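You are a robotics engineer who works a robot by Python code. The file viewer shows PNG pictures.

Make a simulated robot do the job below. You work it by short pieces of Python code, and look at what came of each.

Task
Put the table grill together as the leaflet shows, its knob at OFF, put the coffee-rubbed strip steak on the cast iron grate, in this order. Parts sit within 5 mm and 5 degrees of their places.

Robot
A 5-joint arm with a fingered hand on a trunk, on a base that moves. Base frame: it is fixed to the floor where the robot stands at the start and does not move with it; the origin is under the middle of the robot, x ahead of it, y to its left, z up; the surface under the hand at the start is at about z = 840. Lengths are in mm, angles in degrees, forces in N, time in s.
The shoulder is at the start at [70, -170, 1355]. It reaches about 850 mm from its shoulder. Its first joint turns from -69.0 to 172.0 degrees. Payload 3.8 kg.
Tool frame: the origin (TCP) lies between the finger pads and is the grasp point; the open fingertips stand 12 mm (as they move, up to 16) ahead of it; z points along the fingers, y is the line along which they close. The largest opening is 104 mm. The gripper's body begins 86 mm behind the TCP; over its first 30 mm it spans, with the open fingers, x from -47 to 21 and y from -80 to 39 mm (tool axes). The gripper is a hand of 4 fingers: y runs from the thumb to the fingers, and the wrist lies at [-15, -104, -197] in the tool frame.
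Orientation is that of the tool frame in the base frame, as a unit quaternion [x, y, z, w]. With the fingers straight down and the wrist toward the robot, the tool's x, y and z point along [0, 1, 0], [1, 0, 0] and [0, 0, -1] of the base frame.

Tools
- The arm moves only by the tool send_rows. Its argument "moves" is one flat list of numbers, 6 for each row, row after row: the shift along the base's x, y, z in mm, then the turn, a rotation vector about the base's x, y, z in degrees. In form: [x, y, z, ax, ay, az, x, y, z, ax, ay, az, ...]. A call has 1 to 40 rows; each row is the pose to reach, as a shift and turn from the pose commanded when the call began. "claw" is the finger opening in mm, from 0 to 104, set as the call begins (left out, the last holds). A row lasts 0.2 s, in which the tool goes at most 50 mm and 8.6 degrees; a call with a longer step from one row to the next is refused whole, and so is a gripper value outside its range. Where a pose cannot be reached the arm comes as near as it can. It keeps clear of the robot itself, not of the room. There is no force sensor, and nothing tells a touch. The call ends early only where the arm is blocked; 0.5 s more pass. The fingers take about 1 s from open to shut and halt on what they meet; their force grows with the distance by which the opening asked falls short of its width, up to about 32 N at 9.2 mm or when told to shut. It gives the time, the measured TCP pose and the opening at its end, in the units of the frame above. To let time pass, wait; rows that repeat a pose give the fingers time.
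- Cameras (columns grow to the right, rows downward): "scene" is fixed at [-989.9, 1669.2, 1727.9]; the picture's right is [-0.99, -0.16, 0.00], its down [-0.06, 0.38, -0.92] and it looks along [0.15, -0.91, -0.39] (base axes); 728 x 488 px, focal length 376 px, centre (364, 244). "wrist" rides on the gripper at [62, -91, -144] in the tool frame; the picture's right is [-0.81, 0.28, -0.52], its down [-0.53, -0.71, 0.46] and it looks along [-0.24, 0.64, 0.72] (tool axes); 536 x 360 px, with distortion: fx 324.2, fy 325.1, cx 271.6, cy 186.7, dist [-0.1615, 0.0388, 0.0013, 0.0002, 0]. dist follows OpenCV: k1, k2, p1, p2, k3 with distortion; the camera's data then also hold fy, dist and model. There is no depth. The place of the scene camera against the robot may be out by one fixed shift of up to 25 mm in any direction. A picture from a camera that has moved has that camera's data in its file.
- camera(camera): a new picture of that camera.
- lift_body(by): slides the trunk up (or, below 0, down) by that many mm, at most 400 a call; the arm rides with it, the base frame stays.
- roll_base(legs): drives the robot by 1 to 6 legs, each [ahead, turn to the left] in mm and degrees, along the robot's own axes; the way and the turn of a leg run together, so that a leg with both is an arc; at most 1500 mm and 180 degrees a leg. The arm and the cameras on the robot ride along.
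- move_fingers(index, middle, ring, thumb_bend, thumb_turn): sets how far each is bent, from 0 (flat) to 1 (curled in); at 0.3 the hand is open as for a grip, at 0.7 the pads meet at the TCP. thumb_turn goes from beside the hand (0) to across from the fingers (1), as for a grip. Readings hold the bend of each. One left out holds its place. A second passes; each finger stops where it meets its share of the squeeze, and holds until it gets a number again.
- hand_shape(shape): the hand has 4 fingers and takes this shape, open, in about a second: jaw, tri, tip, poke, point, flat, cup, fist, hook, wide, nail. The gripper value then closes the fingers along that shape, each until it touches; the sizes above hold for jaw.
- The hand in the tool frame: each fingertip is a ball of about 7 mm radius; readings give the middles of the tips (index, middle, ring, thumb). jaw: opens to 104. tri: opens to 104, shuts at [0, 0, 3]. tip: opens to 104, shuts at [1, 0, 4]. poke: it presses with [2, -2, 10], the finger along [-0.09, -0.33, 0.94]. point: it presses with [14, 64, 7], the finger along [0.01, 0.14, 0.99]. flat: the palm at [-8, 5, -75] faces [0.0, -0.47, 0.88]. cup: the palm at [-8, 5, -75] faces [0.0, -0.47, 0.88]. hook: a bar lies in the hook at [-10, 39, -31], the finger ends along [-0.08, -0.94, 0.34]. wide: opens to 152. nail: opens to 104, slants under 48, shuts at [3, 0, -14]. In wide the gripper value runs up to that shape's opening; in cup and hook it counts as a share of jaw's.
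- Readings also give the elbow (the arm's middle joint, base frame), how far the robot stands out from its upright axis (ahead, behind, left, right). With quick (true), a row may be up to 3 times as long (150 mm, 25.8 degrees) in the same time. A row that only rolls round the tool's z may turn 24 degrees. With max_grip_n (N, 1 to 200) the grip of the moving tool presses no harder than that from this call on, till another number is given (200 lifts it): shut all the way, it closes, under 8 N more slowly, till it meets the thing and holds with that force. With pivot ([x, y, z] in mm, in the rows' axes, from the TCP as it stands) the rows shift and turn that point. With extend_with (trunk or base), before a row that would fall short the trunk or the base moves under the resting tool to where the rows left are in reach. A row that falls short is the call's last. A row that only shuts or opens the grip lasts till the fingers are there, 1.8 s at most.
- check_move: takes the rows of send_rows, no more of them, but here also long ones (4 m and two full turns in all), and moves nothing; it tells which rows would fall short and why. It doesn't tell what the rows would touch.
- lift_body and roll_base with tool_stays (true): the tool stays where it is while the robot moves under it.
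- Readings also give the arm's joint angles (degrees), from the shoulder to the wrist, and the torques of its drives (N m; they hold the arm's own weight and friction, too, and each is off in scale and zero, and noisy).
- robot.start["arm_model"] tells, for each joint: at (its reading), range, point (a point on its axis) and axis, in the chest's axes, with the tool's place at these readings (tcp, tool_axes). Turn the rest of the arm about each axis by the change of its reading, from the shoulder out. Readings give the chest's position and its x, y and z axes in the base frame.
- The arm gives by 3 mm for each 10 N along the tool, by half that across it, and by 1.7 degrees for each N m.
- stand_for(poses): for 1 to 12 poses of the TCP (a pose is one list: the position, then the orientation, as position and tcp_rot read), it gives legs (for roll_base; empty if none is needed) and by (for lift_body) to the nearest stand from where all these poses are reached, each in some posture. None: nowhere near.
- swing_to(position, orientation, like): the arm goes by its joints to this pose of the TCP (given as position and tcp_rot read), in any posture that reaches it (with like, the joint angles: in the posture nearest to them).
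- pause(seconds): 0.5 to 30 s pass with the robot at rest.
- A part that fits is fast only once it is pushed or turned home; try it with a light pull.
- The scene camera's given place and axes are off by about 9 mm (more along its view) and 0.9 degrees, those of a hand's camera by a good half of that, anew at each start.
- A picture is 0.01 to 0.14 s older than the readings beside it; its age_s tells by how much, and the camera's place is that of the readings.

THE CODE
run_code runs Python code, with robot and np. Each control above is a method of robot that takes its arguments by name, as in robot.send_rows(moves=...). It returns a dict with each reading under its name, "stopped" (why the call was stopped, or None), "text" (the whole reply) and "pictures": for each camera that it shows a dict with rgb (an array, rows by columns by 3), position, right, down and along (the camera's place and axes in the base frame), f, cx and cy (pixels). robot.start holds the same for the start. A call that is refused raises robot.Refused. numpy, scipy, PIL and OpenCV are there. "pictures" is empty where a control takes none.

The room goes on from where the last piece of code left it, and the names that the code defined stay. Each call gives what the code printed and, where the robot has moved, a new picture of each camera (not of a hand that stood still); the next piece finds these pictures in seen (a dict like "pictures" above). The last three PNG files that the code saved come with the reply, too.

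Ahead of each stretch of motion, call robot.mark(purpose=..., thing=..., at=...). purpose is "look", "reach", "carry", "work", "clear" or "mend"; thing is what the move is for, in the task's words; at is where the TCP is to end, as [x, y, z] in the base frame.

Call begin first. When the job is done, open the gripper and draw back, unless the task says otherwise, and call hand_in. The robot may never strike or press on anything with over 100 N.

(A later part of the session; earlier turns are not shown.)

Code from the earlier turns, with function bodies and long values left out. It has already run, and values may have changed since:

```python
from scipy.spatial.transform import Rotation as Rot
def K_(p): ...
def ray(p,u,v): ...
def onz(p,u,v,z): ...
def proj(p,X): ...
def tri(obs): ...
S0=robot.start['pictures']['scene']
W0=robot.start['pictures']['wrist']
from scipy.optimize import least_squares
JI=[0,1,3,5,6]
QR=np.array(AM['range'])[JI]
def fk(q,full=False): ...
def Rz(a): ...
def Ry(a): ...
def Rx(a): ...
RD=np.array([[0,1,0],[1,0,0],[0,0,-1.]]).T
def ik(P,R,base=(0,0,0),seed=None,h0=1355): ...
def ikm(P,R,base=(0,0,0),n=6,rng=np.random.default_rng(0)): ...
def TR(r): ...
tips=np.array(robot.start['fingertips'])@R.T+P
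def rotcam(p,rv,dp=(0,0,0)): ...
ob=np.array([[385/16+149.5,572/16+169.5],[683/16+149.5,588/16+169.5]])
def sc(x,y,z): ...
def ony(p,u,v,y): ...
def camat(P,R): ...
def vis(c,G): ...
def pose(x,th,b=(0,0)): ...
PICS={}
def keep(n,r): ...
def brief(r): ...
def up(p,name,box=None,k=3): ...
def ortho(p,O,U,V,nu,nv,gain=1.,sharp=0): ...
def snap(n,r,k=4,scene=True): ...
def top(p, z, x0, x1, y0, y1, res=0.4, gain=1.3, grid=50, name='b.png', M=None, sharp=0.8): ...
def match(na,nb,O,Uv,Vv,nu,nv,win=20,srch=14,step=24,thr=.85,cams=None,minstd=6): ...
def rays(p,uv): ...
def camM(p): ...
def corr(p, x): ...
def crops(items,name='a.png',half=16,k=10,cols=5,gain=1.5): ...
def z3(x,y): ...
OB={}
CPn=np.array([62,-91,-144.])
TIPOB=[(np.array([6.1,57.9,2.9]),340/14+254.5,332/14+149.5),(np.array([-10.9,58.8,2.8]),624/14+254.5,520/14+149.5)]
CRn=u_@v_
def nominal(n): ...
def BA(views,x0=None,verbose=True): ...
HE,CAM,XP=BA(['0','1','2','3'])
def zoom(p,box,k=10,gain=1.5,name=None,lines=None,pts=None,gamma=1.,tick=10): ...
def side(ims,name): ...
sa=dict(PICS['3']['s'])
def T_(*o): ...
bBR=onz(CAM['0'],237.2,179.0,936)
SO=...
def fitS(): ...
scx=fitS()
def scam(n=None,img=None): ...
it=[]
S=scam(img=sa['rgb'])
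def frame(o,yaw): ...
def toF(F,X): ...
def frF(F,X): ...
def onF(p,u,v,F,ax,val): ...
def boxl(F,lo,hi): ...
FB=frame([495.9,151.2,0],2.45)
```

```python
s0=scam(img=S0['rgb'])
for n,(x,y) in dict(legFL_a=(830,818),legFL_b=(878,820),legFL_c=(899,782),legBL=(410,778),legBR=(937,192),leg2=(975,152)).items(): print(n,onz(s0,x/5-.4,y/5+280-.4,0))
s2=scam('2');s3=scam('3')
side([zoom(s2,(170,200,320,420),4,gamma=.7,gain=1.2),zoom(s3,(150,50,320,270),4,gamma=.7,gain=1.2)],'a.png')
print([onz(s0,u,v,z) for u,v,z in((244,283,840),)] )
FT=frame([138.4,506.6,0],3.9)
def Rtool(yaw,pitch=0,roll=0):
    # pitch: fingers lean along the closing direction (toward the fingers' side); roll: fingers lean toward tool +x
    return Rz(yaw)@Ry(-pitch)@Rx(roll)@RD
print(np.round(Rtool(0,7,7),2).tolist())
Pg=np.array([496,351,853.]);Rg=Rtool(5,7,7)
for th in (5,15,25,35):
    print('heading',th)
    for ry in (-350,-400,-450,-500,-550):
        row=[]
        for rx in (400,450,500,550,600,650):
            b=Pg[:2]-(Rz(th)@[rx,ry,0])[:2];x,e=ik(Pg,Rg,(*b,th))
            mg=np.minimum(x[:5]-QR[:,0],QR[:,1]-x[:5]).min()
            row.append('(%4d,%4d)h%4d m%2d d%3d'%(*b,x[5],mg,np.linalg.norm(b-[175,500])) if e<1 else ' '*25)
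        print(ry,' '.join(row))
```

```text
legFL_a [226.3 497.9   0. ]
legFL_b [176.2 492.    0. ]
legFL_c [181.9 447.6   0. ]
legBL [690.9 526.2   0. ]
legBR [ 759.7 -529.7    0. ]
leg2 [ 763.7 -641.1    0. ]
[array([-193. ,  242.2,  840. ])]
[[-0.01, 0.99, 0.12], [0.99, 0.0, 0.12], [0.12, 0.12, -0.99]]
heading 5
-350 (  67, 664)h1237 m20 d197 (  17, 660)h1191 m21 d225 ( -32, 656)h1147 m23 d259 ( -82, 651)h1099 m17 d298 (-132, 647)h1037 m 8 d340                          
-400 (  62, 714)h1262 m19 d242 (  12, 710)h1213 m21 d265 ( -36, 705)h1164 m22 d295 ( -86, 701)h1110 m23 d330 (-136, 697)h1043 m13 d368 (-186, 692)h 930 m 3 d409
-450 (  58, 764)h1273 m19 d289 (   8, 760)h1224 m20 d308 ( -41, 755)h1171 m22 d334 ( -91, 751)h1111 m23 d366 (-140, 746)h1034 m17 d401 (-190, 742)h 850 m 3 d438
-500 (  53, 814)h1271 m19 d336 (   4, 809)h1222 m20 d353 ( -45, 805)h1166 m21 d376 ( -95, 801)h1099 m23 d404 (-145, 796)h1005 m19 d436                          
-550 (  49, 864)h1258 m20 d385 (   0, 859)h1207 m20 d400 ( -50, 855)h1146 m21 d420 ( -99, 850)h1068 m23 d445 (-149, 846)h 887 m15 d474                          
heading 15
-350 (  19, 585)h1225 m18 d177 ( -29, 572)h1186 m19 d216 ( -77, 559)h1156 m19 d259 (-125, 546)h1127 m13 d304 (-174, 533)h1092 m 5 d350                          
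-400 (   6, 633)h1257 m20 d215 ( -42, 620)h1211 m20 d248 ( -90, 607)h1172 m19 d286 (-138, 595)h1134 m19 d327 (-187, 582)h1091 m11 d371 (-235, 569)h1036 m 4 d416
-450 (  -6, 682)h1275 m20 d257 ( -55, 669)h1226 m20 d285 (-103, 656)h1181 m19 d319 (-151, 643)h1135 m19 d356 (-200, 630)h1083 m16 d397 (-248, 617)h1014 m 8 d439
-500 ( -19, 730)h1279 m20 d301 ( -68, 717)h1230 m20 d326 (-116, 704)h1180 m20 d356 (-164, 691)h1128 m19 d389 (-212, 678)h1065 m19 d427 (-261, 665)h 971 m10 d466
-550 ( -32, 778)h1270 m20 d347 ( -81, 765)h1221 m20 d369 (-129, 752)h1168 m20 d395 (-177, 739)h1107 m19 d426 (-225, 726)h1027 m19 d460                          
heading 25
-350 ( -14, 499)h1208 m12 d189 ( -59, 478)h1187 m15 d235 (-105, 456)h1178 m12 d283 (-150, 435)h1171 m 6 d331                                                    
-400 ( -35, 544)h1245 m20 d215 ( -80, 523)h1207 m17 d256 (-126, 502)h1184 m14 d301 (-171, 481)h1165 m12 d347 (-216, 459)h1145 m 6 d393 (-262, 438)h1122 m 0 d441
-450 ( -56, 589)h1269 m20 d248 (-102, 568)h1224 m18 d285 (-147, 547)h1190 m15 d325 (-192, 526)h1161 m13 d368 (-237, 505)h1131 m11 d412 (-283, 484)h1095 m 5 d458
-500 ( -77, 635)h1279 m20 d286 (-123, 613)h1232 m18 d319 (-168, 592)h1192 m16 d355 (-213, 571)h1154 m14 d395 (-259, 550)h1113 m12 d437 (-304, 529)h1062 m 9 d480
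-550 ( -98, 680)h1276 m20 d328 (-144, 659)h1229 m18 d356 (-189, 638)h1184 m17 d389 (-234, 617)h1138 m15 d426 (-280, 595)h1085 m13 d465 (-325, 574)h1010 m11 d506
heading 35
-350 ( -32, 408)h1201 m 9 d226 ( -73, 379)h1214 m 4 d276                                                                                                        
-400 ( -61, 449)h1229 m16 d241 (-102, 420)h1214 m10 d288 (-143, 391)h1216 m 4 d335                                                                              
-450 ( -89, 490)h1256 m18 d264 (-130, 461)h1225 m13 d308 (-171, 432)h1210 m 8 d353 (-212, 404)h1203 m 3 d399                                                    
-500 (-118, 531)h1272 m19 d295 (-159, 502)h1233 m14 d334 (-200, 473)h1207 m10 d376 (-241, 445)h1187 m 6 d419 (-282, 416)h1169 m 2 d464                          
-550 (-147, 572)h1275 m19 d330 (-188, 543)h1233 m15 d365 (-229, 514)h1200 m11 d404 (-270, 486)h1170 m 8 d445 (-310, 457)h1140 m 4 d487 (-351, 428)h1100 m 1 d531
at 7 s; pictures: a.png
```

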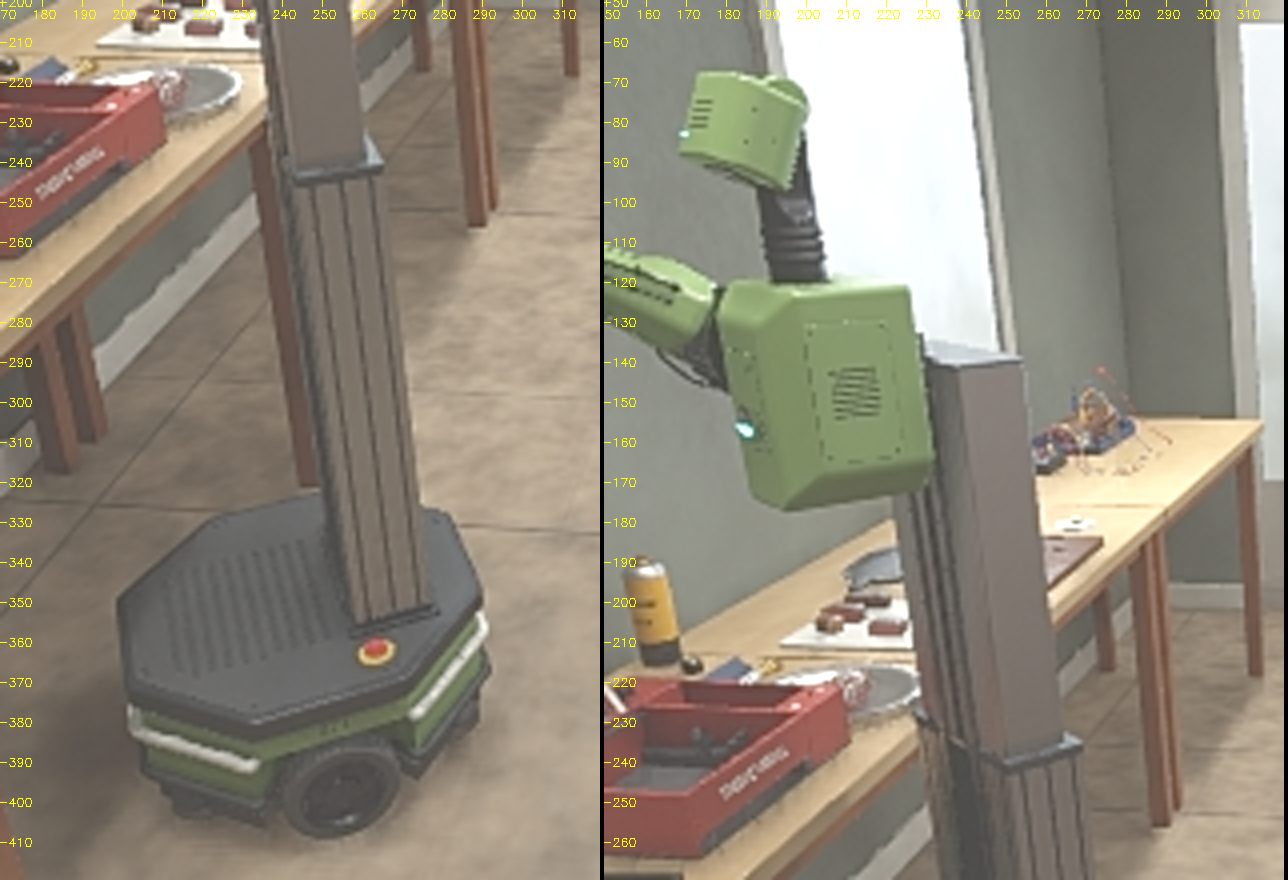

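```python
from scipy.optimize import minimize
def drive(b,leg,s=1.):
    d,a=leg[0]*s,np.radians(leg[1])*s;t=np.radians(b[2])
    L=d*np.sinc(a/2/np.pi);return np.array([b[0]+L*np.cos(t+a/2),b[1]+L*np.sin(t+a/2),b[2]+np.degrees(a)]).T
def bpath(b,legs,n=12):
    out=[]
    for l in legs:
        out.append(drive(b,l,np.linspace(0,1,n+1)[1:]));b=out[-1][-1]
    return np.vstack(out)
LEGS=np.array([(177,497),(181,447),(227,500),(231,450),(248,-535),(252,-590),(255,-640),(259,-700)],float)
COL=np.array([(-215,-115),(-215,115),(-80,-115),(-80,115)],float)
CHEST=np.array([(120,-120),(120,120),(-90,-120),(-90,120)],float)
def bclear(B,low=False):
    c,s=np.cos(np.radians(B[:,2])),np.sin(np.radians(B[:,2]))
    d1=np.linalg.norm(B[:,None,:2]-LEGS,axis=2).min(1)-315
    C=np.vstack([COL,CHEST]) if low else COL
    X=B[:,None,0]+c[:,None]*C[:,0]-s[:,None]*C[:,1];Y=B[:,None,1]+s[:,None]*C[:,0]+c[:,None]*C[:,1]
    u=(X-138.4)*.9977+(Y-506.6)*.068
    return np.minimum(d1,(-u).min(1))
def planbase(b0,b1,nl=(1,2,3),margin=25,extra=None,tries=14,seed=0,low=False):
    rng=np.random.default_rng(seed);best=None
    for n in nl:
        for k in range(tries):
            x0=rng.normal(0,1,2*n)
            L=lambda x:np.c_[x[::2]*300,x[1::2]*60]
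            cost=lambda x:np.sqrt(L(x)[:,0]**2+(L(x)[:,1]*5)**2+100).sum()/300
            def ineq(x):
                B=bpath(b0,L(x));g=(bclear(B,low)-margin)/100
                return np.r_[g,extra(B)/100] if extra else g
            cons=[dict(type='eq',fun=lambda x:(bpath(b0,L(x),1)[-1]-b1)/[100,100,20]),dict(type='ineq',fun=ineq)]
            if n==1: break
            r=minimize(cost,x0,constraints=cons,method='SLSQP',options=dict(maxiter=150))
            if r.success and np.abs(L(r.x)[:,1]).max()<180:
                c=r.fun+.5*n
                if best is None or c<best[0]: best=(c,L(r.x))
    return best
b0=np.array([0,-1,53.7])
for b1 in ([-200,480,33],[-215,470,35],[-192,526,25]):
    c,L=planbase(b0,np.array(b1,float));print(b1,round(c,2),L.tolist(),bclear(bpath(b0,L)).min())
```

```text
[-200, 480, 33] 5.58 [[-20.52267103355765, 50.8223866170106], [507.7064716297656, 18.635447785592408], [43.33089830302026, -90.157834402603]] 24.999995368153634
[-215, 470, 35] 5.61 [[-21.674896972319107, 50.903681486615994], [518.0230361741415, 20.160027331258465], [26.306426977711777, -89.76370881787447]] 24.99999989703743
[-192, 526, 25] 5.77 [[-23.663321899562497, 51.043115054864174], [524.2079068657829, 17.574523449555272], [83.39487426748862, -97.31763850441945]] 25.000000299508457
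at 7 s; pictures: none, as the robot has not moved
```

```python
LOG=[PICS[n]['r'] for n in '023']
ST={'r':PICS['3']['r']}
def did(r,show=True):
    ST['r']=r;LOG.append(r)
    if show: print(r['stopped'],'t',r['time_s'],'P',r['position'],'w',r['width'],'q',[r['joint angles'][i] for i in JI],'base',r['robot x, y, heading'],'h',r['chest position'][2],'ypr',ypr(TR(r)[1]))
    return r
def ypr(R):
    a=Rot.from_matrix(R@RD.T).as_euler('ZYX',degrees=True);return np.round([a[0],-a[1],a[2]],1).tolist()
def basepose(r):
    ax=np.array(r['chest axes']);c=r['chest position']
    return np.array([c[0],c[1],np.degrees(np.arctan2(ax[0,1],ax[0,0]))])
print(basepose(PICS['3']['r']),PICS['3']['r']['chest axes'])
c,L=planbase(basepose(PICS['3']['r']),np.array([-205,480,33.]),margin=35);print(L)
robot.mark(purpose='reach',thing='drip tray',at=[496,351,853])
r=did(robot.roll_base(legs=[[float(a),float(b)/1.015] for a,b in L]))
print(r['text'])
w=snap('4',r)
```

```text
[ 0.3 -1.2 53.4] [[0.5966, 0.8025, 0.0005], [-0.8025, 0.5966, 0.0008], [0.0004, -0.0009, 1.0]]
[[-38.7  49.6]
 [509.4  22.7]
 [ 64.5 -92.6]]
None t 16.0 P [284.1, 510.3, 1138.4] w 103.6 q [-53.0, 135.4, 137.3, -47.3, 135.5] base [-202.2, 488.1, 35.5] h 1465.0 ypr [35.3, 0.1, 0.1]
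time_s: 16.0
position: [284.1, 510.3, 1138.4]
tcp_rot: [0.459, 0.888, 0.001, 0.0]
width: 103.6
shape: jaw
bend: [0.3, 0.3, 0.3, 0.3, 0.97]
fingertips: [[6.1, 57.9, 2.9], [-10.9, 58.8, 2.8], [-27.7, 59.4, 0.6], [-0.4, -59.8, 2.1]]
joint angles: [-53.0, 135.4, 0.0, 137.3, 0.0, -47.3, 135.5]
joint torques: [10.36, 5.3, 0.05, 0.82, -0.02, -0.4, 0.0]
elbow: [268.2, 318.0, 1586.8]
trunk travel left (down, up): [-917.0, 23.0]
robot x, y, heading: [-202.2, 488.1, 35.5]
stands out: [483.0, 272.0, 309.0, 487.0]
chest position: [-199.0, 486.7, 1465.0]
chest axes: [[0.8155, 0.5788, 0.0003], [-0.5788, 0.8155, 0.0005], [0.0, -0.0005, 1.0]]
at 16 s; pictures: scene, wrist
```

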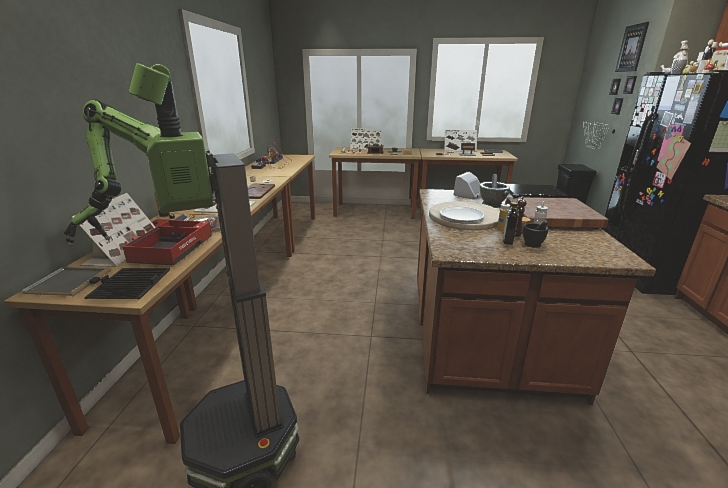

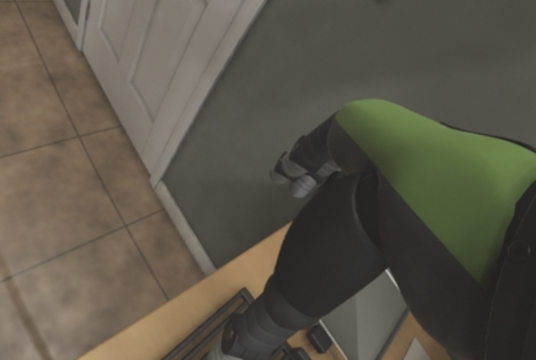

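```python
def state(r=None):
    r=r or ST['r'];q=np.array(r['joint angles'])[JI];b=basepose(r);h=r['chest position'][2]
    P,R=TR(r);p,m=fk(q);p=Rz(b[2])@p+[b[0],b[1],h];m=Rz(b[2])@m
    return dict(q=q,b=b,h=h,P=P,R=R,dP=P-p,dR=R@m.T,p=p,m=m)
def wfk(q,b,h):
    p,m=fk(q);return Rz(b[2])@p+[b[0],b[1],h],Rz(b[2])@m
def solve(P,R,s=None,seed=None):
    s=s or state();x,e=ik(np.array(P,float)-s['dP'],s['dR'].T@R,s['b'],np.r_[s['q'],s['h']] if seed is None else seed)
    return x,e
def rows_q(qs,s=None,step=38,astep=6.5,ease=True):
    # rows along a joint-space polyline
    s=s or state();Q=np.vstack([s['q']]+list(qs));fine=np.vstack([np.linspace(Q[i],Q[i+1],40)[(i>0):] for i in range(len(Q)-1)])
    ps=[wfk(q,s['b'],s['h']) for q in fine]
    d=[0]+[max(np.linalg.norm(ps[i+1][0]-ps[i][0])/step,np.degrees(Rot.from_matrix(ps[i+1][1]@ps[i][1].T).magnitude())/astep,np.abs(fine[i+1]-fine[i]).max()/12) for i in range(len(ps)-1)]
    d=np.cumsum(d)+np.arange(len(d))*1e-9;n=max(1,int(np.ceil(d[-1]*(1.15 if ease else 1))))
    t=np.arange(1,n+1)/n
    if ease and n>3: t=t-.3*np.sin(2*np.pi*t)/(2*np.pi)
    rows=[];qq=[]
    for ti in t:
        q=np.array([np.interp(ti*d[-1],d,fine[:,j]) for j in range(5)]);p,m=wfk(q,s['b'],s['h']);qq.append(q)
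        rows.append(np.r_[p-s['p'],np.degrees(Rot.from_matrix(m@s['m'].T).as_rotvec())])
    return np.array(rows),np.array(qq)
def fl(rows): return [round(float(a),3) for a in np.ravel(rows)]
def chk(rows): print(robot.check_move(moves=fl(rows))['text'].split('\n')[0])
s=state();print(s['dP'],np.degrees(Rot.from_matrix(s['dR']).as_rotvec()))
# the tray: handle front face 482.5, inner face of the front plate about 509.5 at y 351
FTR=frame([508.0,352.0,840],5.0)   # middle of the front plate's outer face, on the table
Rg=Rtool(5,6,7)
Pg=frF(FTR,[-11.5,3,16.5])-Rg@[0,0,3.5]
x,e=solve(Pg,Rg);print(Pg,x,e)
rows,qq=rows_q([x[:5]]);print(rows+np.r_[s['P'],0,0,0]);chk(rows)
```

```text
[0.3 0.5 0.3] [ 0.1 -0.1  0. ]
[496.  353.5 860. ] [ -55.8  114.1   95.4  -22.   141.8 1223.1] 5.551879695792347e-13
[[ 305.1  505.6 1133.5    0.9   -0.3   -2.5]
 [ 329.5  498.  1128.3    2.    -0.6   -5.5]
 [ 358.7  485.8 1122.6    3.2   -1.    -9.1]
 [ 390.9  467.5 1117.     4.5   -1.4  -13.2]
 [ 422.3  444.1 1112.1    5.7   -1.9  -17.5]
 [ 449.2  418.3 1108.1    6.8   -2.3  -21.6]
 [ 469.7  393.8 1105.3    7.6   -2.7  -24.9]
 [ 484.6  372.5 1103.3    8.1   -3.   -27.6]
 [ 496.   353.5 1101.8    8.6   -3.2  -29.9]]
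every row is in reach
at 16 s; pictures: scene, wrist
```

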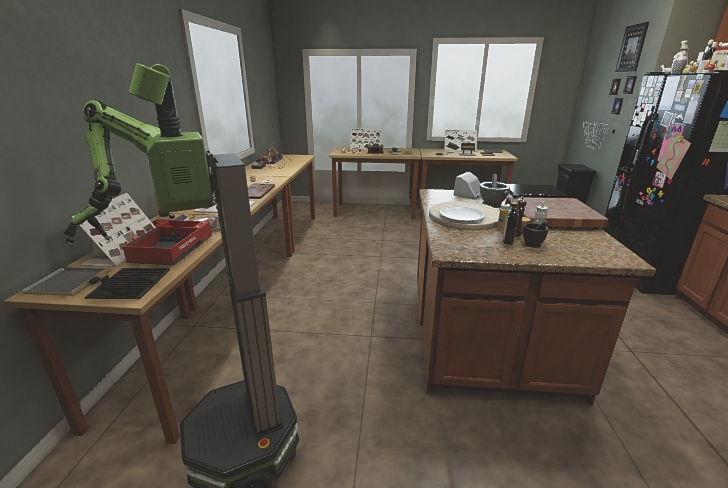

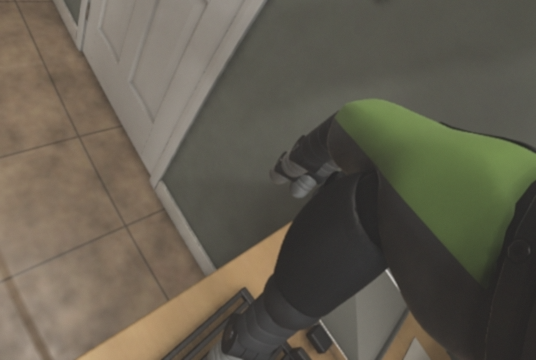

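```python
r=did(robot.hand_shape(shape='tri'));print(r['fingertips'],r['bend'])
Rg=Rtool(5,6,5);Pg=frF(FTR,[-11.5,1,16.5])-Rg@[0,0,3.5]
x,e=solve(Pg,Rg);rows,qq=rows_q([x[:5]]);print(x,e)
r=did(robot.send_rows(moves=fl(rows),claw=40));print(r['fingertips'],r['bend'])
w=snap('5',r,scene=False)
r=did(robot.lift_body(by=float(905-r['position'][2])))
w=snap('6',r);up(w,'a.png');up(PICS['5']['w'],'b.png')
```

```text
None t 16.9 P [284.1, 509.7, 1138.1] w 102.0 q [-53.0, 135.4, 137.3, -47.3, 135.5] base [-202.2, 488.1, 35.5] h 1465.1 ypr [35.2, -0.0, 0.0]
[[9.0, 58.0, 3.2], [-8.9, 59.0, 4.7], [-24.8, -7.3, -50.0], [-0.4, -59.8, 2.1]] [0.31, 0.3, 0.92, 0.3, 0.97]
[ -57.7  116.    95.4  -23.7  142.8 1229. ] 1.8413515805284147e-13
None t 19.2 P [497.9, 351.8, 1093.5] w 40.3 q [-58.2, 116.4, 95.0, -23.5, 143.3] base [-202.2, 488.1, 35.5] h 1464.1 ypr [4.9, 5.7, 4.9]
[[9.1, 27.3, 4.1], [-9.1, 27.6, 3.5], [-25.2, -6.5, -55.4], [-0.2, -28.3, 3.1]] [0.54, 0.55, 0.95, 0.55, 1.0]
None t 21.9 P [496.4, 353.4, 905.3] w 40.3 q [-58.1, 116.5, 95.1, -23.7, 143.3] base [-202.2, 488.1, 35.5] h 1275.4 ypr [5.1, 6.0, 4.8]
at 22 s; pictures: scene, wrist, a.png, b.png
```

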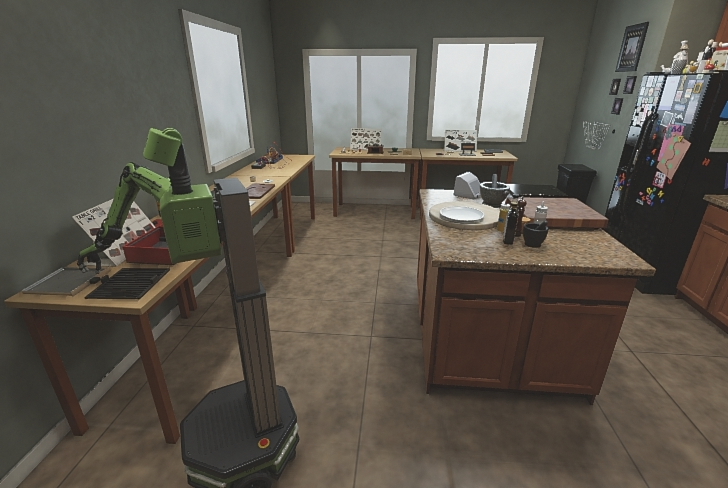

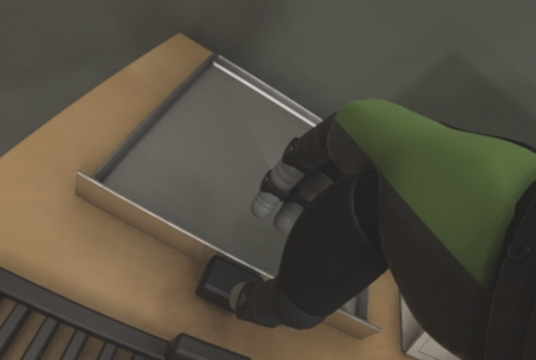

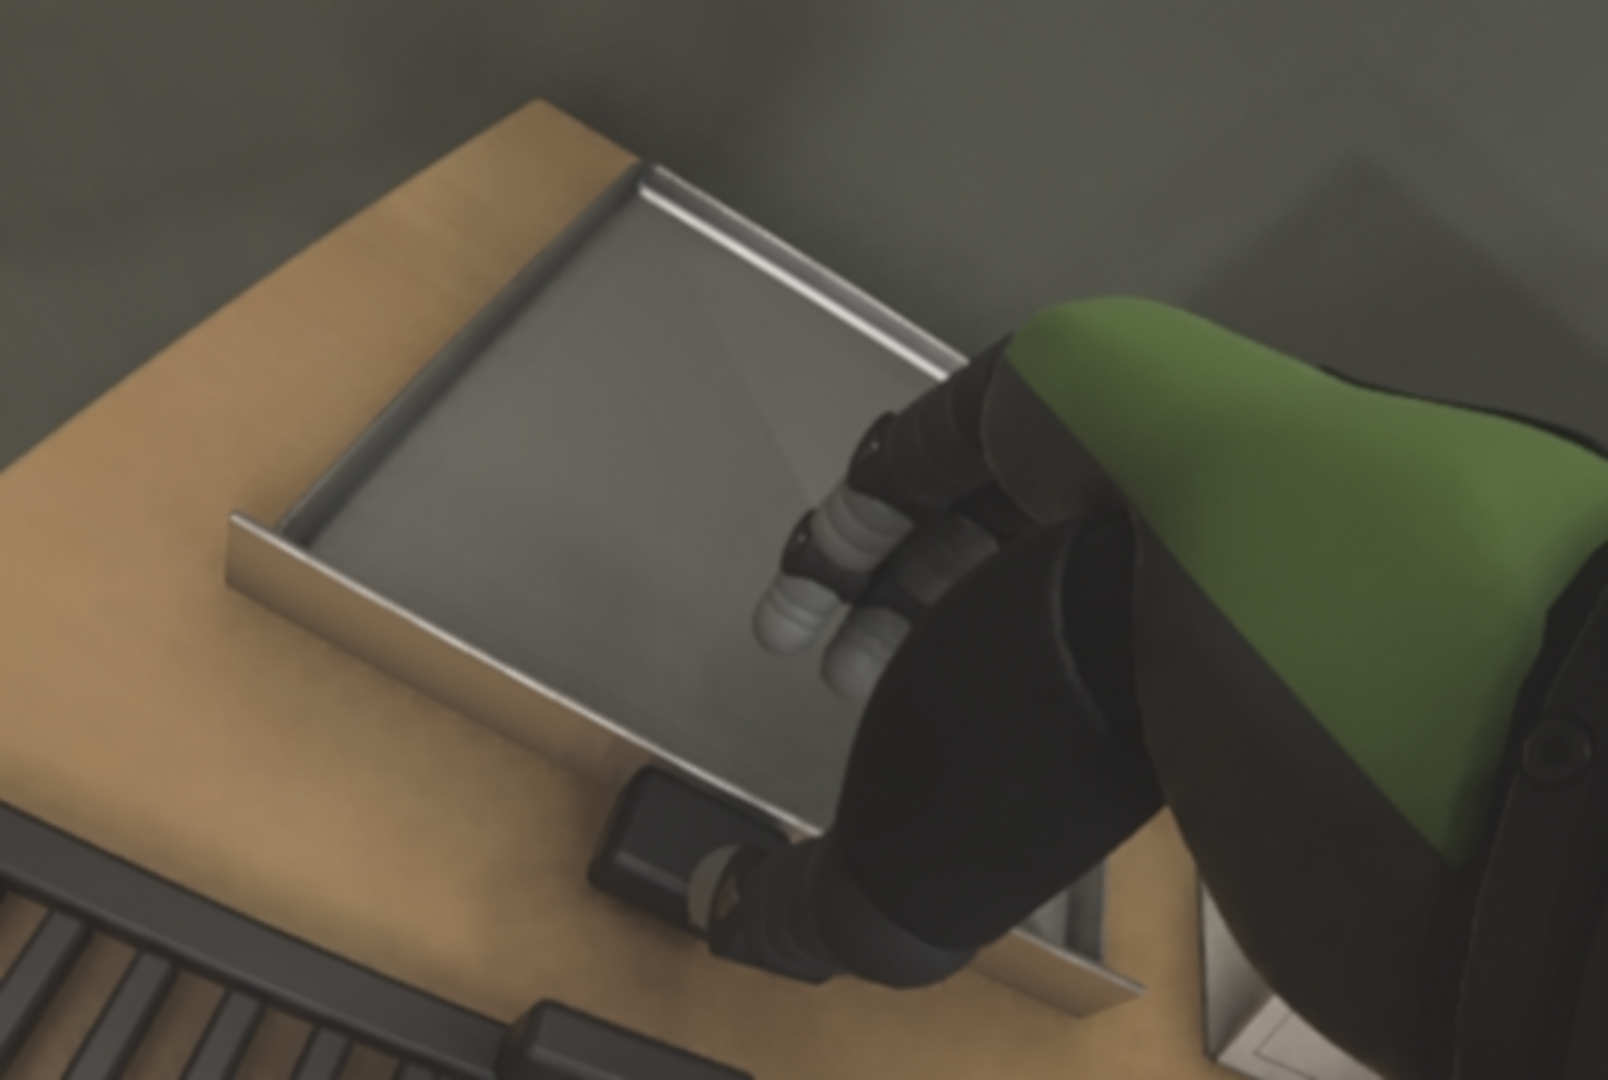

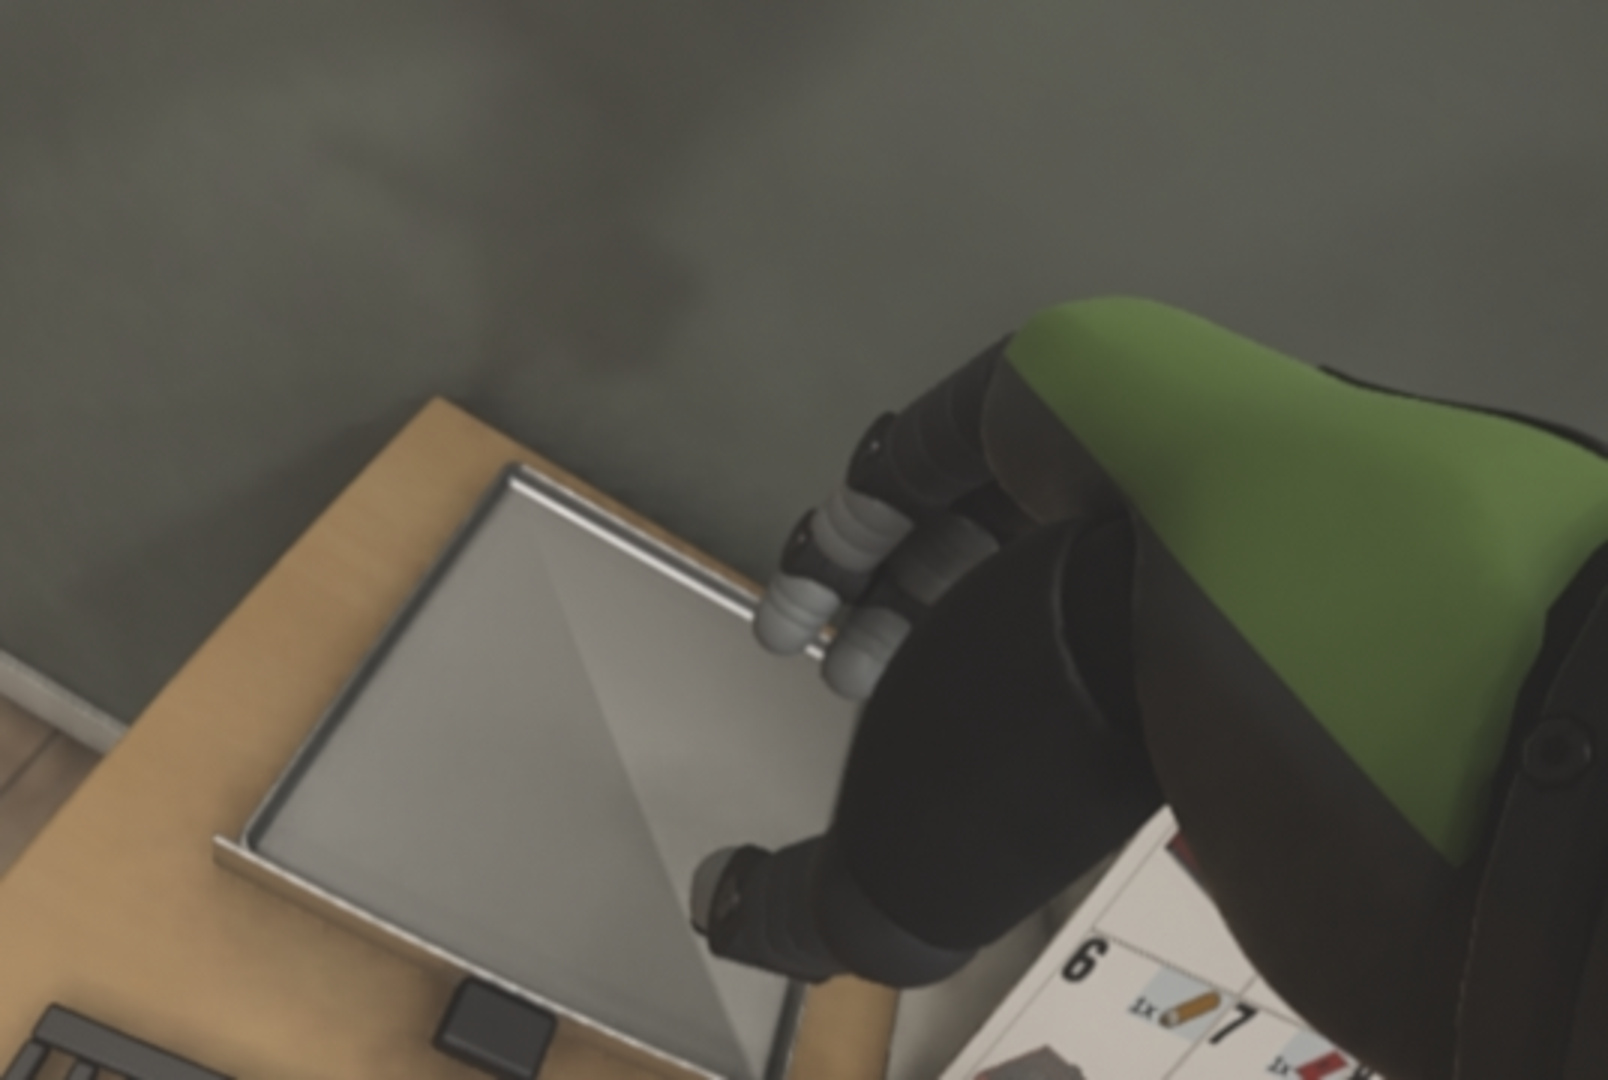

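```python
OB['tabA']=OB['tabA'][:2]+[('5',*z3(437,395)),('6',*z3(538,97))]
OB['tFLt']=OB['tFLt'][:2]+[('5',*z3(215,837)),('6',*z3(232,514))]
OB['tBLi']=OB['tBLi'][:2]+[('5',*z3(513,482)),('6',*z3(644,190))]
OB['gBL']=[('3',*z3(331,350)),('4',*z3(733,860)),('5',*z3(54,1002))]
OB['tFRt']=[('3',194,263.3),('6',*z3(1145,990))]
OB['tBLt']=[('2',163,35.6),('3',270,129),('5',*z3(514,461)),('6',*z3(648,160))]
it=[(o[0],o[1],o[2],n) for n in('tabA','tFLt','gBL','tFRt','tBLt') for o in OB[n]]+[('6',*z3(784,622),'idx'),('6',*z3(853,668),'mid'),('6',*z3(724,885),'th')]
crops(it)
```

```text
at 22 s; pictures: a.png
```

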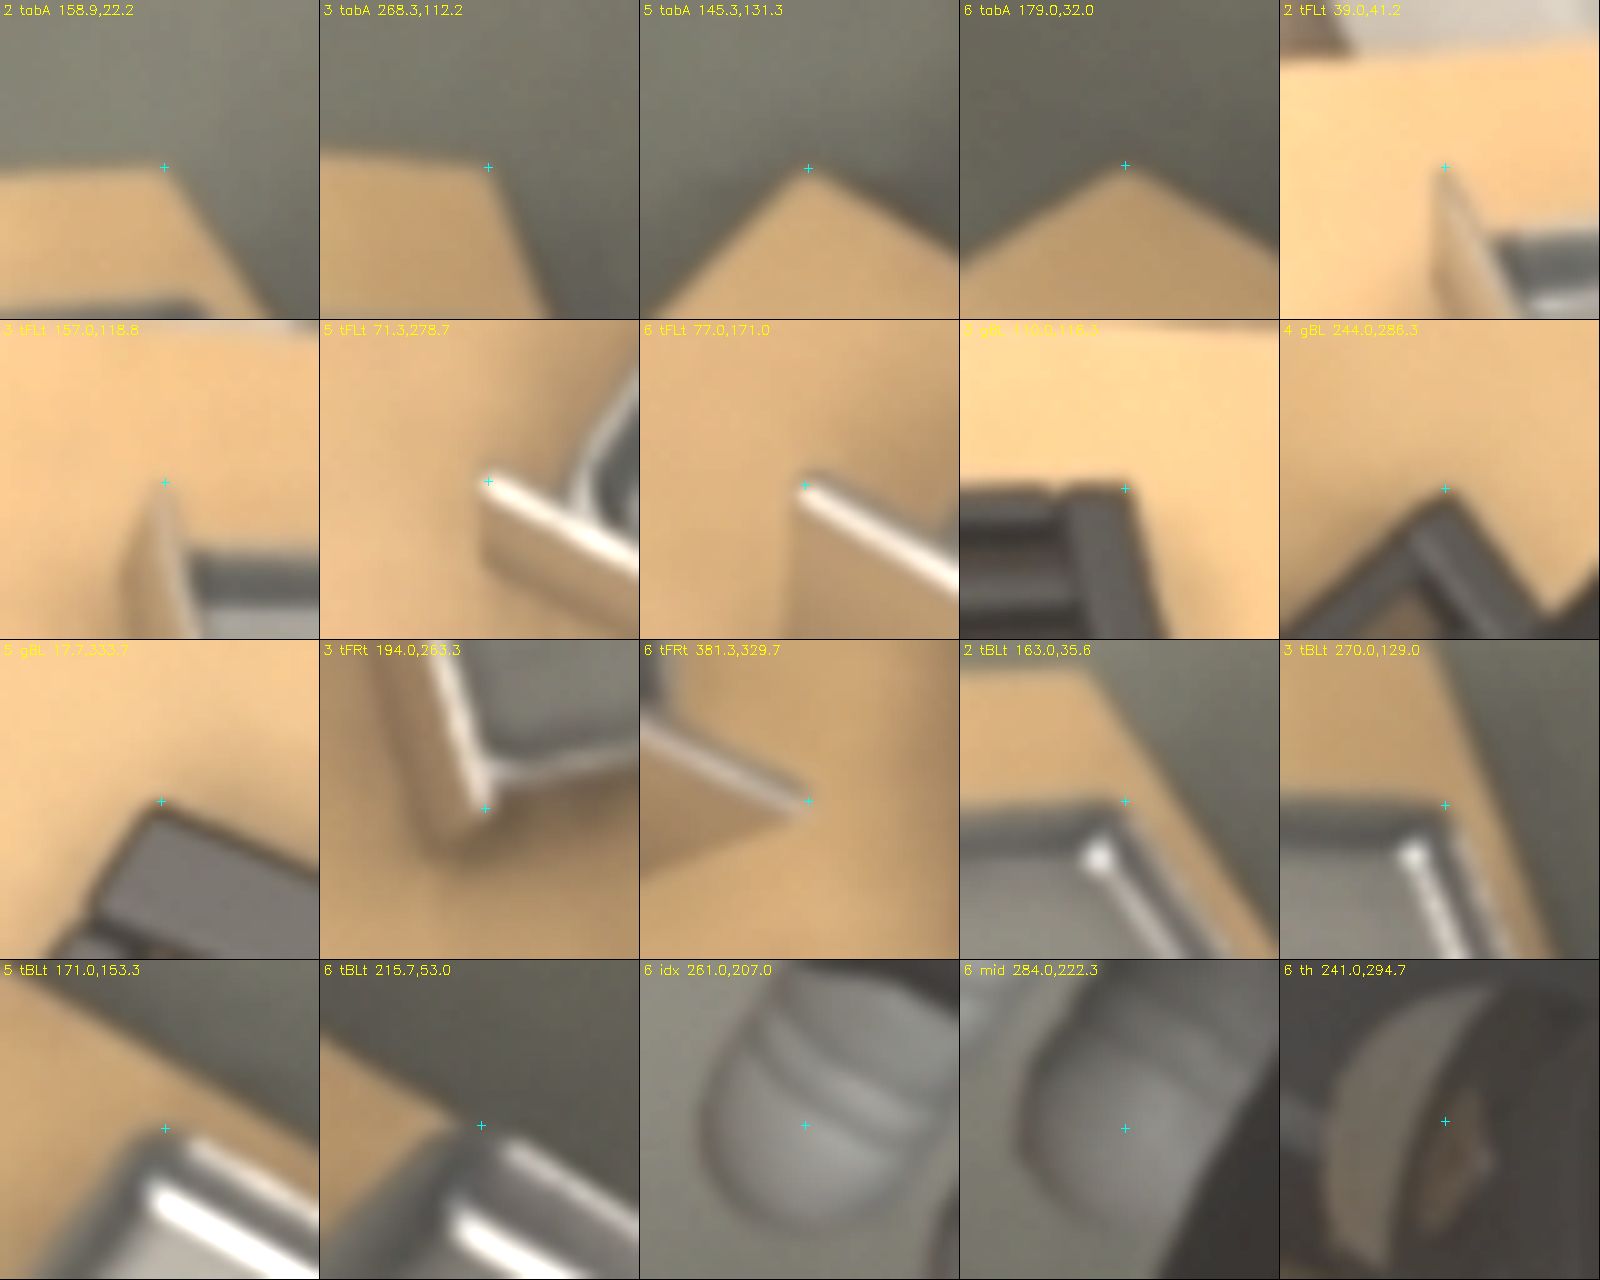

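```python
OB['gBL'][0]=('3',110.9,115.8);OB['gBL'][1]=('4',244.4,285.9);OB['gBL'][2]=('5',17.3,333.4)
OB.pop('tBLi')
TIPOB+= [(np.array([9.1,27.3,4.1]),261.3,207.1),(np.array([-9.1,27.6,3.5]),284.2,222.3)]
ZK={'tabA':(840,3.)}
VIEWS=list('0123456')
def report():
    for k,v in XP.items():
        if not(k[0]=='m' and k[1].isdigit()): print(k,v,np.abs(tri([(CAM[o[0]],o[1],o[2]) for o in OB[k] if o[0] in CAM])[1]).max())
HE,CAM,XP=BA(VIEWS);report()
a,b=XP['tFLt'],XP['tFRt'];FTR=frame([*((a+b)/2)[:2],840],np.degrees(np.arctan2(*(a-b)[[1,0]]))-90);print(FTR[0],ypr(FTR[1]@RD),np.linalg.norm(a-b),toF(FTR,XP['tBLt']))
def trayl(F): return boxl(F,(-1,-120.5,0),(1,120.5,25))+boxl(F,(1,-116,0),(237,116,14))+boxl(F,(-25,-20,9),(-1,20,23))
zoom(CAM['6'],(60,20,400,360),4,gamma=.8,gain=1.3,lines=trayl(FTR),name='a.png')
side([zoom(CAM['6'],(185,235,275,325),6,gamma=.6,gain=1.3,lines=trayl(FTR)),zoom(CAM['5'],(130,310,200,360),7,gamma=.6,gain=1.3,lines=trayl(FTR)),zoom(CAM['3'],(140,165,185,215),10,gamma=.6,gain=1.3,lines=trayl(FTR))],'b.png')
```

```text
hand-eye [-0.01, 0.16, 0.01] [ 5.3 -0.9  0.1] sd [0.15, 0.18, 0.11] [0.8 0.7 2.2] rms 0.07 tips [-0.   0.7  0.2  0.  -0.6  0.   0.9 -0.6]
tabA [761.2 548.2 839.4] 0.1
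gFR [469.3 211.5 845.8] 0.4
bBL [494.  150.1 940.1] 0.3
tFLt [498.6 472.9 865.3] 0.4
div [ 502.3 -142.9  933.5] 0.4
gBL [429.4 483.6 848. ] 0.1
tFRt [520.2 230.6 865.1] 0.2
tBLt [736.6 486.5 856.2] 0.4
[509.4 351.8 840. ] [5.1, -0.0, 0.0] 243.31380058857815 [238.2 114.1  16.2]
at 22 s; pictures: a.png, b.png
```

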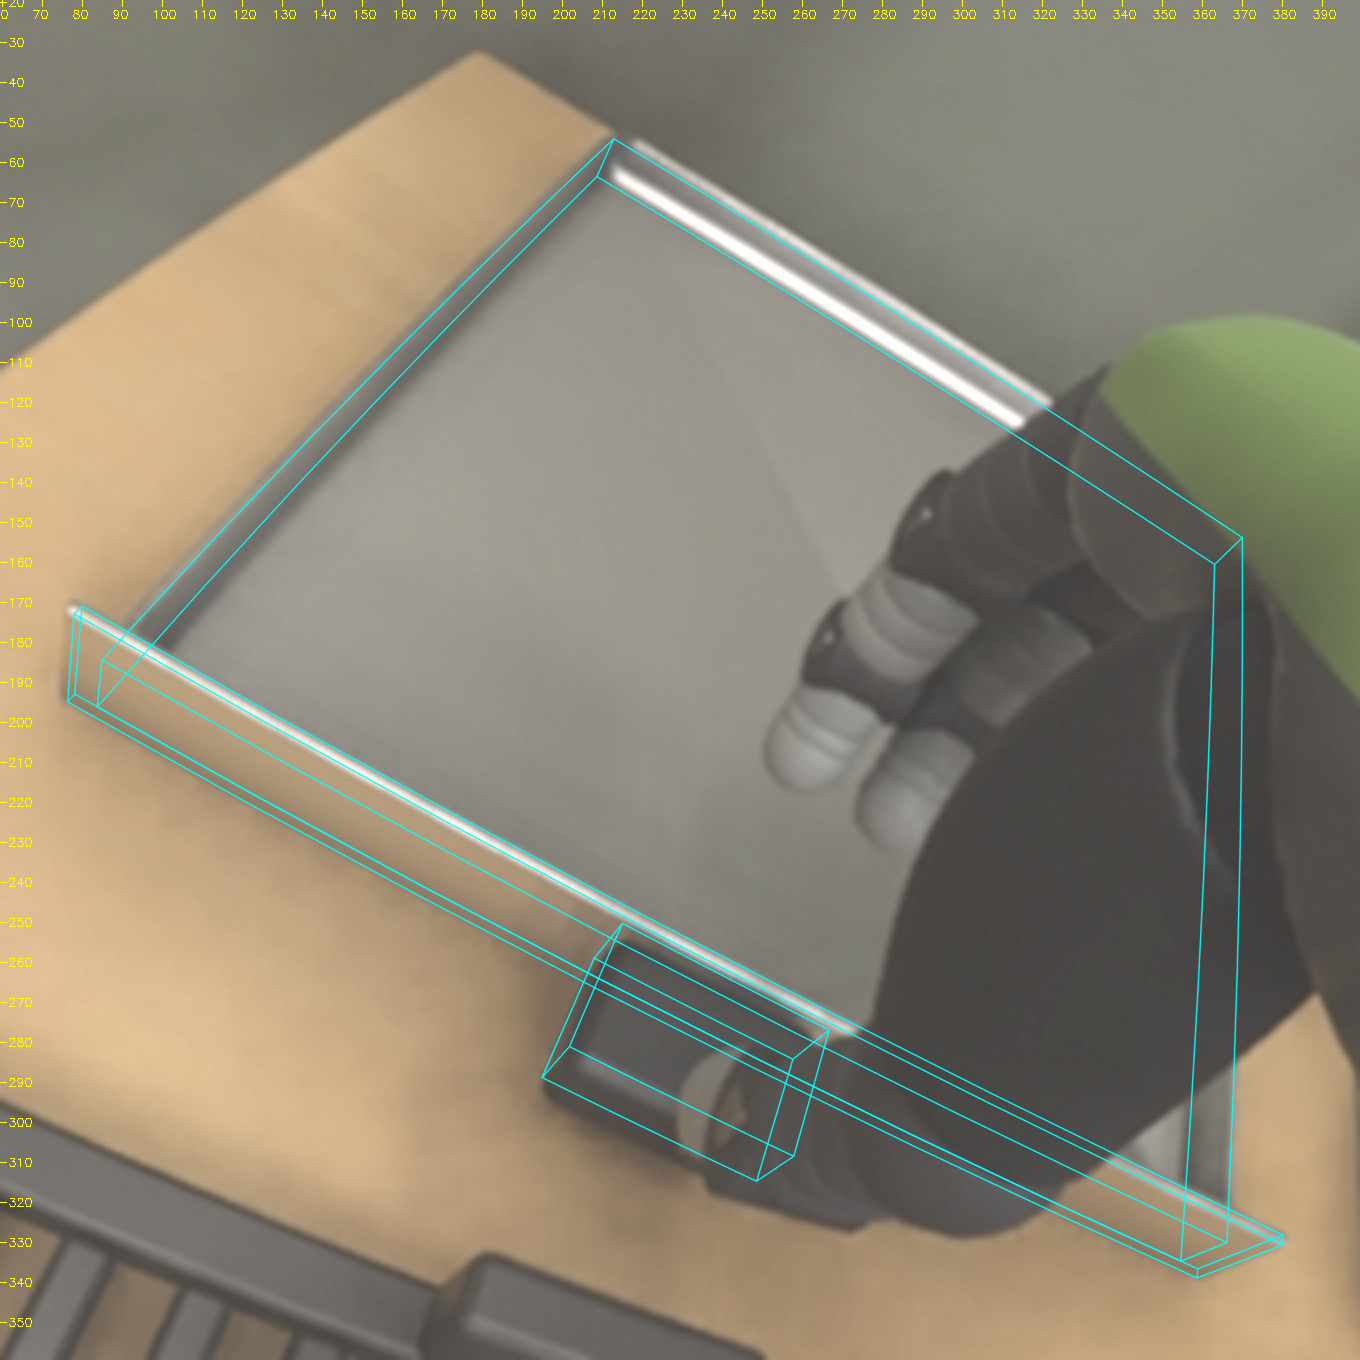

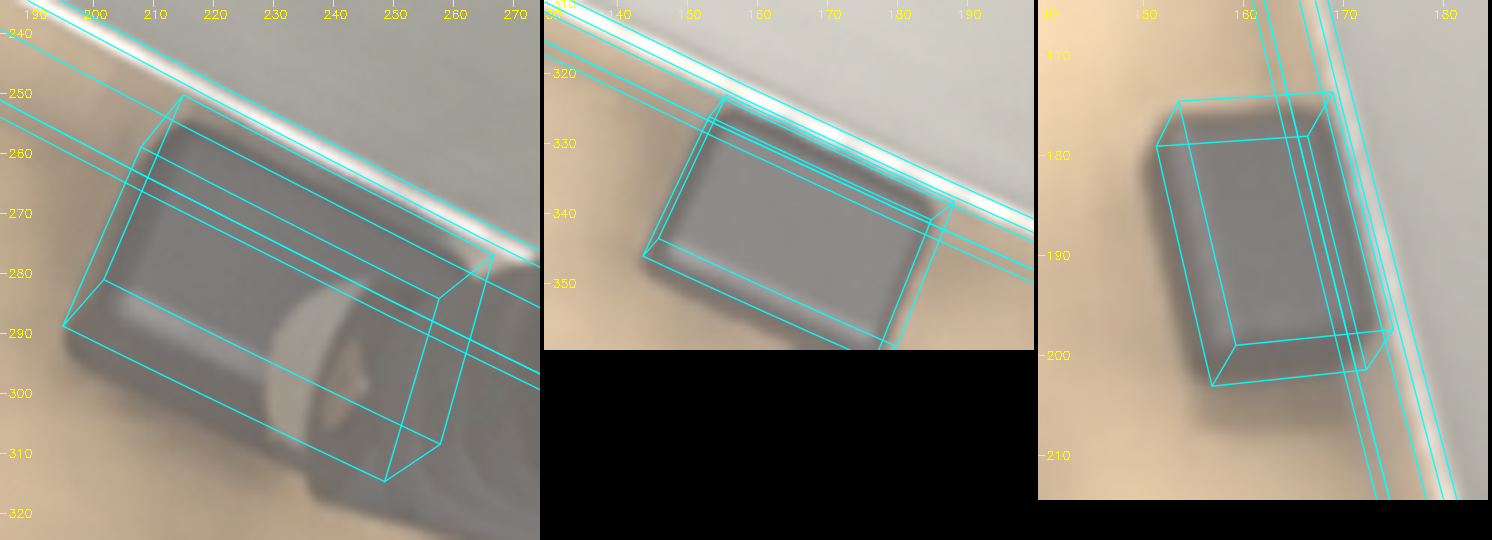

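```python
def toolcam(img=None):
    tc=dict(W0);tc['position']=CPn;tc['right'],tc['down'],tc['along']=CRn.T;c=corr(tc,HE)
    if img is not None:c['rgb']=img
    return c
tc=toolcam(PICS['6']['w']['rgb']);I3=frame([0,0,0],0)
for u,v in[(237,317),(255,324),(274,327),(300,329),(325,317),(360,290),(388,268)]: print(onF(tc,u,v,I3,0,0),onF(tc,u,v,I3,0,5))
s6=scam('6');P,R=TR(ST['r']);tp=np.array(ST['r']['fingertips'])@R.T+P
zoom(s6,(65,225,135,290),14,gamma=.7,gain=1.3,pts=tp,name='a.png')
print('tab',tri([(CAM['3'],129.4,171.5),(CAM['6'],182.5,332.3)]),tri([(CAM['2'],20.2,91.1),(CAM['6'],182.5,332.3)]))
```

```text
[  0.  -38.8   3.3] [  5.  -43.1  -9.6]
[  0.  -45.6 -19.5] [  5.  -49.3 -30.5]
[  0.  -49.3 -36.9] [  5.  -52.7 -46.4]
[  0.  -52.5 -55. ] [  5.  -55.6 -62.9]
[  0.  -50.3 -67.4] [  5.  -53.6 -74.2]
[ -0.  -44.7 -81.5] [  5.  -48.5 -87.1]
[  0.  -40.7 -91.6] [  5.  -44.9 -96.4]
tab (array([445.4, 366.8, 875.3]), [[0.2, -0.0], [-0.2, 0.5]]) (array([445.8, 366.7, 874.8]), [[0.1, -0.0], [-0.1, 0.2]])
at 22 s; pictures: a.png
```

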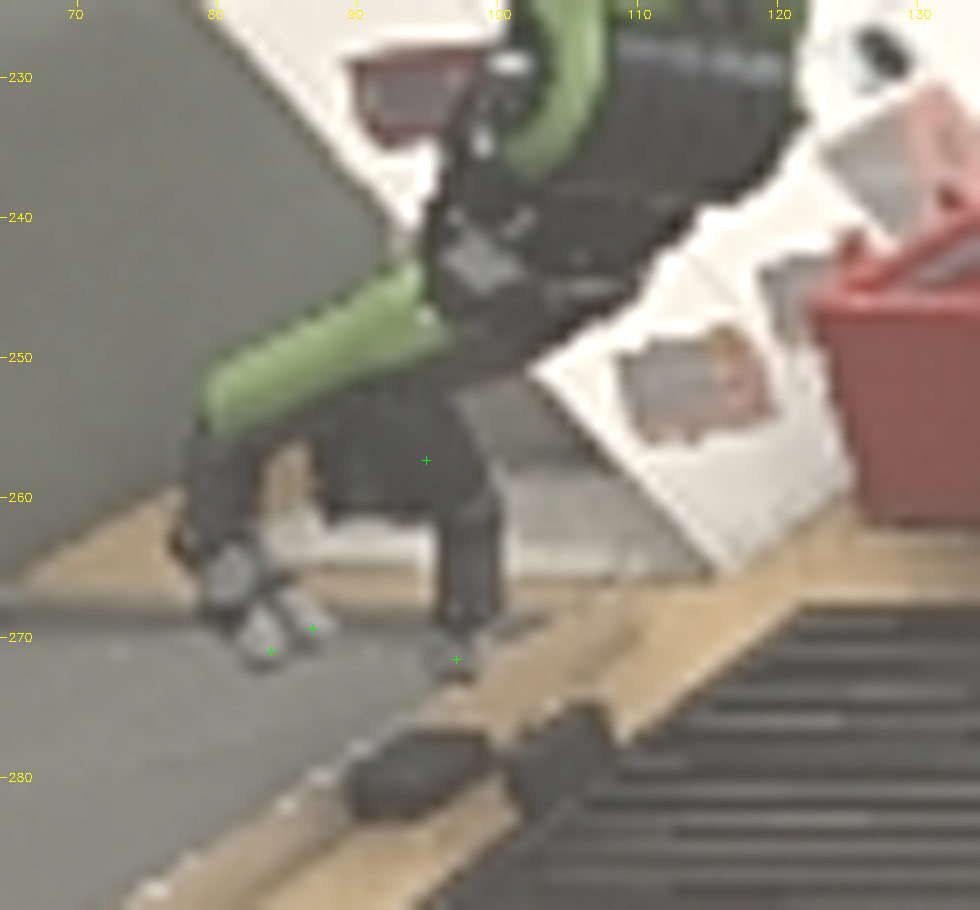

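```python
r=did(robot.lift_body(by=-46.8));tq0=r['joint torques']
w=snap('7',r)
r=did(robot.send_rows(moves=[0]*6,claw=0));print(r['fingertips'],r['bend'],tq0,r['joint torques'])
w=snap('8',r)
def CAMof(n): CAM[n]=corr(nominal(n),HE);return CAM[n]
def trayl(F): return boxl(F,(-1.5,-121.5,0),(1.5,121.5,25))+boxl(F,(1.5,-115.5,0),(239,115.5,16))+boxl(F,(-27.5,-19,5),(-1.5,19,21))
side([zoom(CAMof(n),(40,0,400,340),2,gamma=.8,gain=1.3,lines=trayl(FTR),tick=20) for n in '78'],'a.png')
side([zoom(CAM[n],(190,180,310,320),6,gamma=.6,gain=1.3) for n in '78'],'b.png')
```

```text
None t 23.1 P [497.3, 352.8, 858.9] w 39.7 q [-58.3, 116.6, 94.9, -23.6, 143.4] base [-202.2, 488.2, 35.5] h 1230.4 ypr [5.1, 5.8, 4.9]
None t 24.4 P [496.6, 351.3, 861.0] w 24.9 q [-57.8, 116.2, 95.5, -24.5, 142.9] base [-202.2, 488.1, 35.5] h 1230.4 ypr [4.9, 6.3, 4.8]
[[8.0, 17.3, 2.3], [-8.3, 20.5, 3.7], [-25.1, -6.6, -59.5], [-0.3, -18.5, 2.7]] [0.63, 0.61, 0.98, 0.6, 1.0] [8.47, 8.07, 0.25, -0.69, 0.0, -0.33, 0.09] [9.1, 7.72, 0.07, -0.8, -0.03, -0.24, 0.03]
at 24 s; pictures: scene, wrist, a.png, b.png
```

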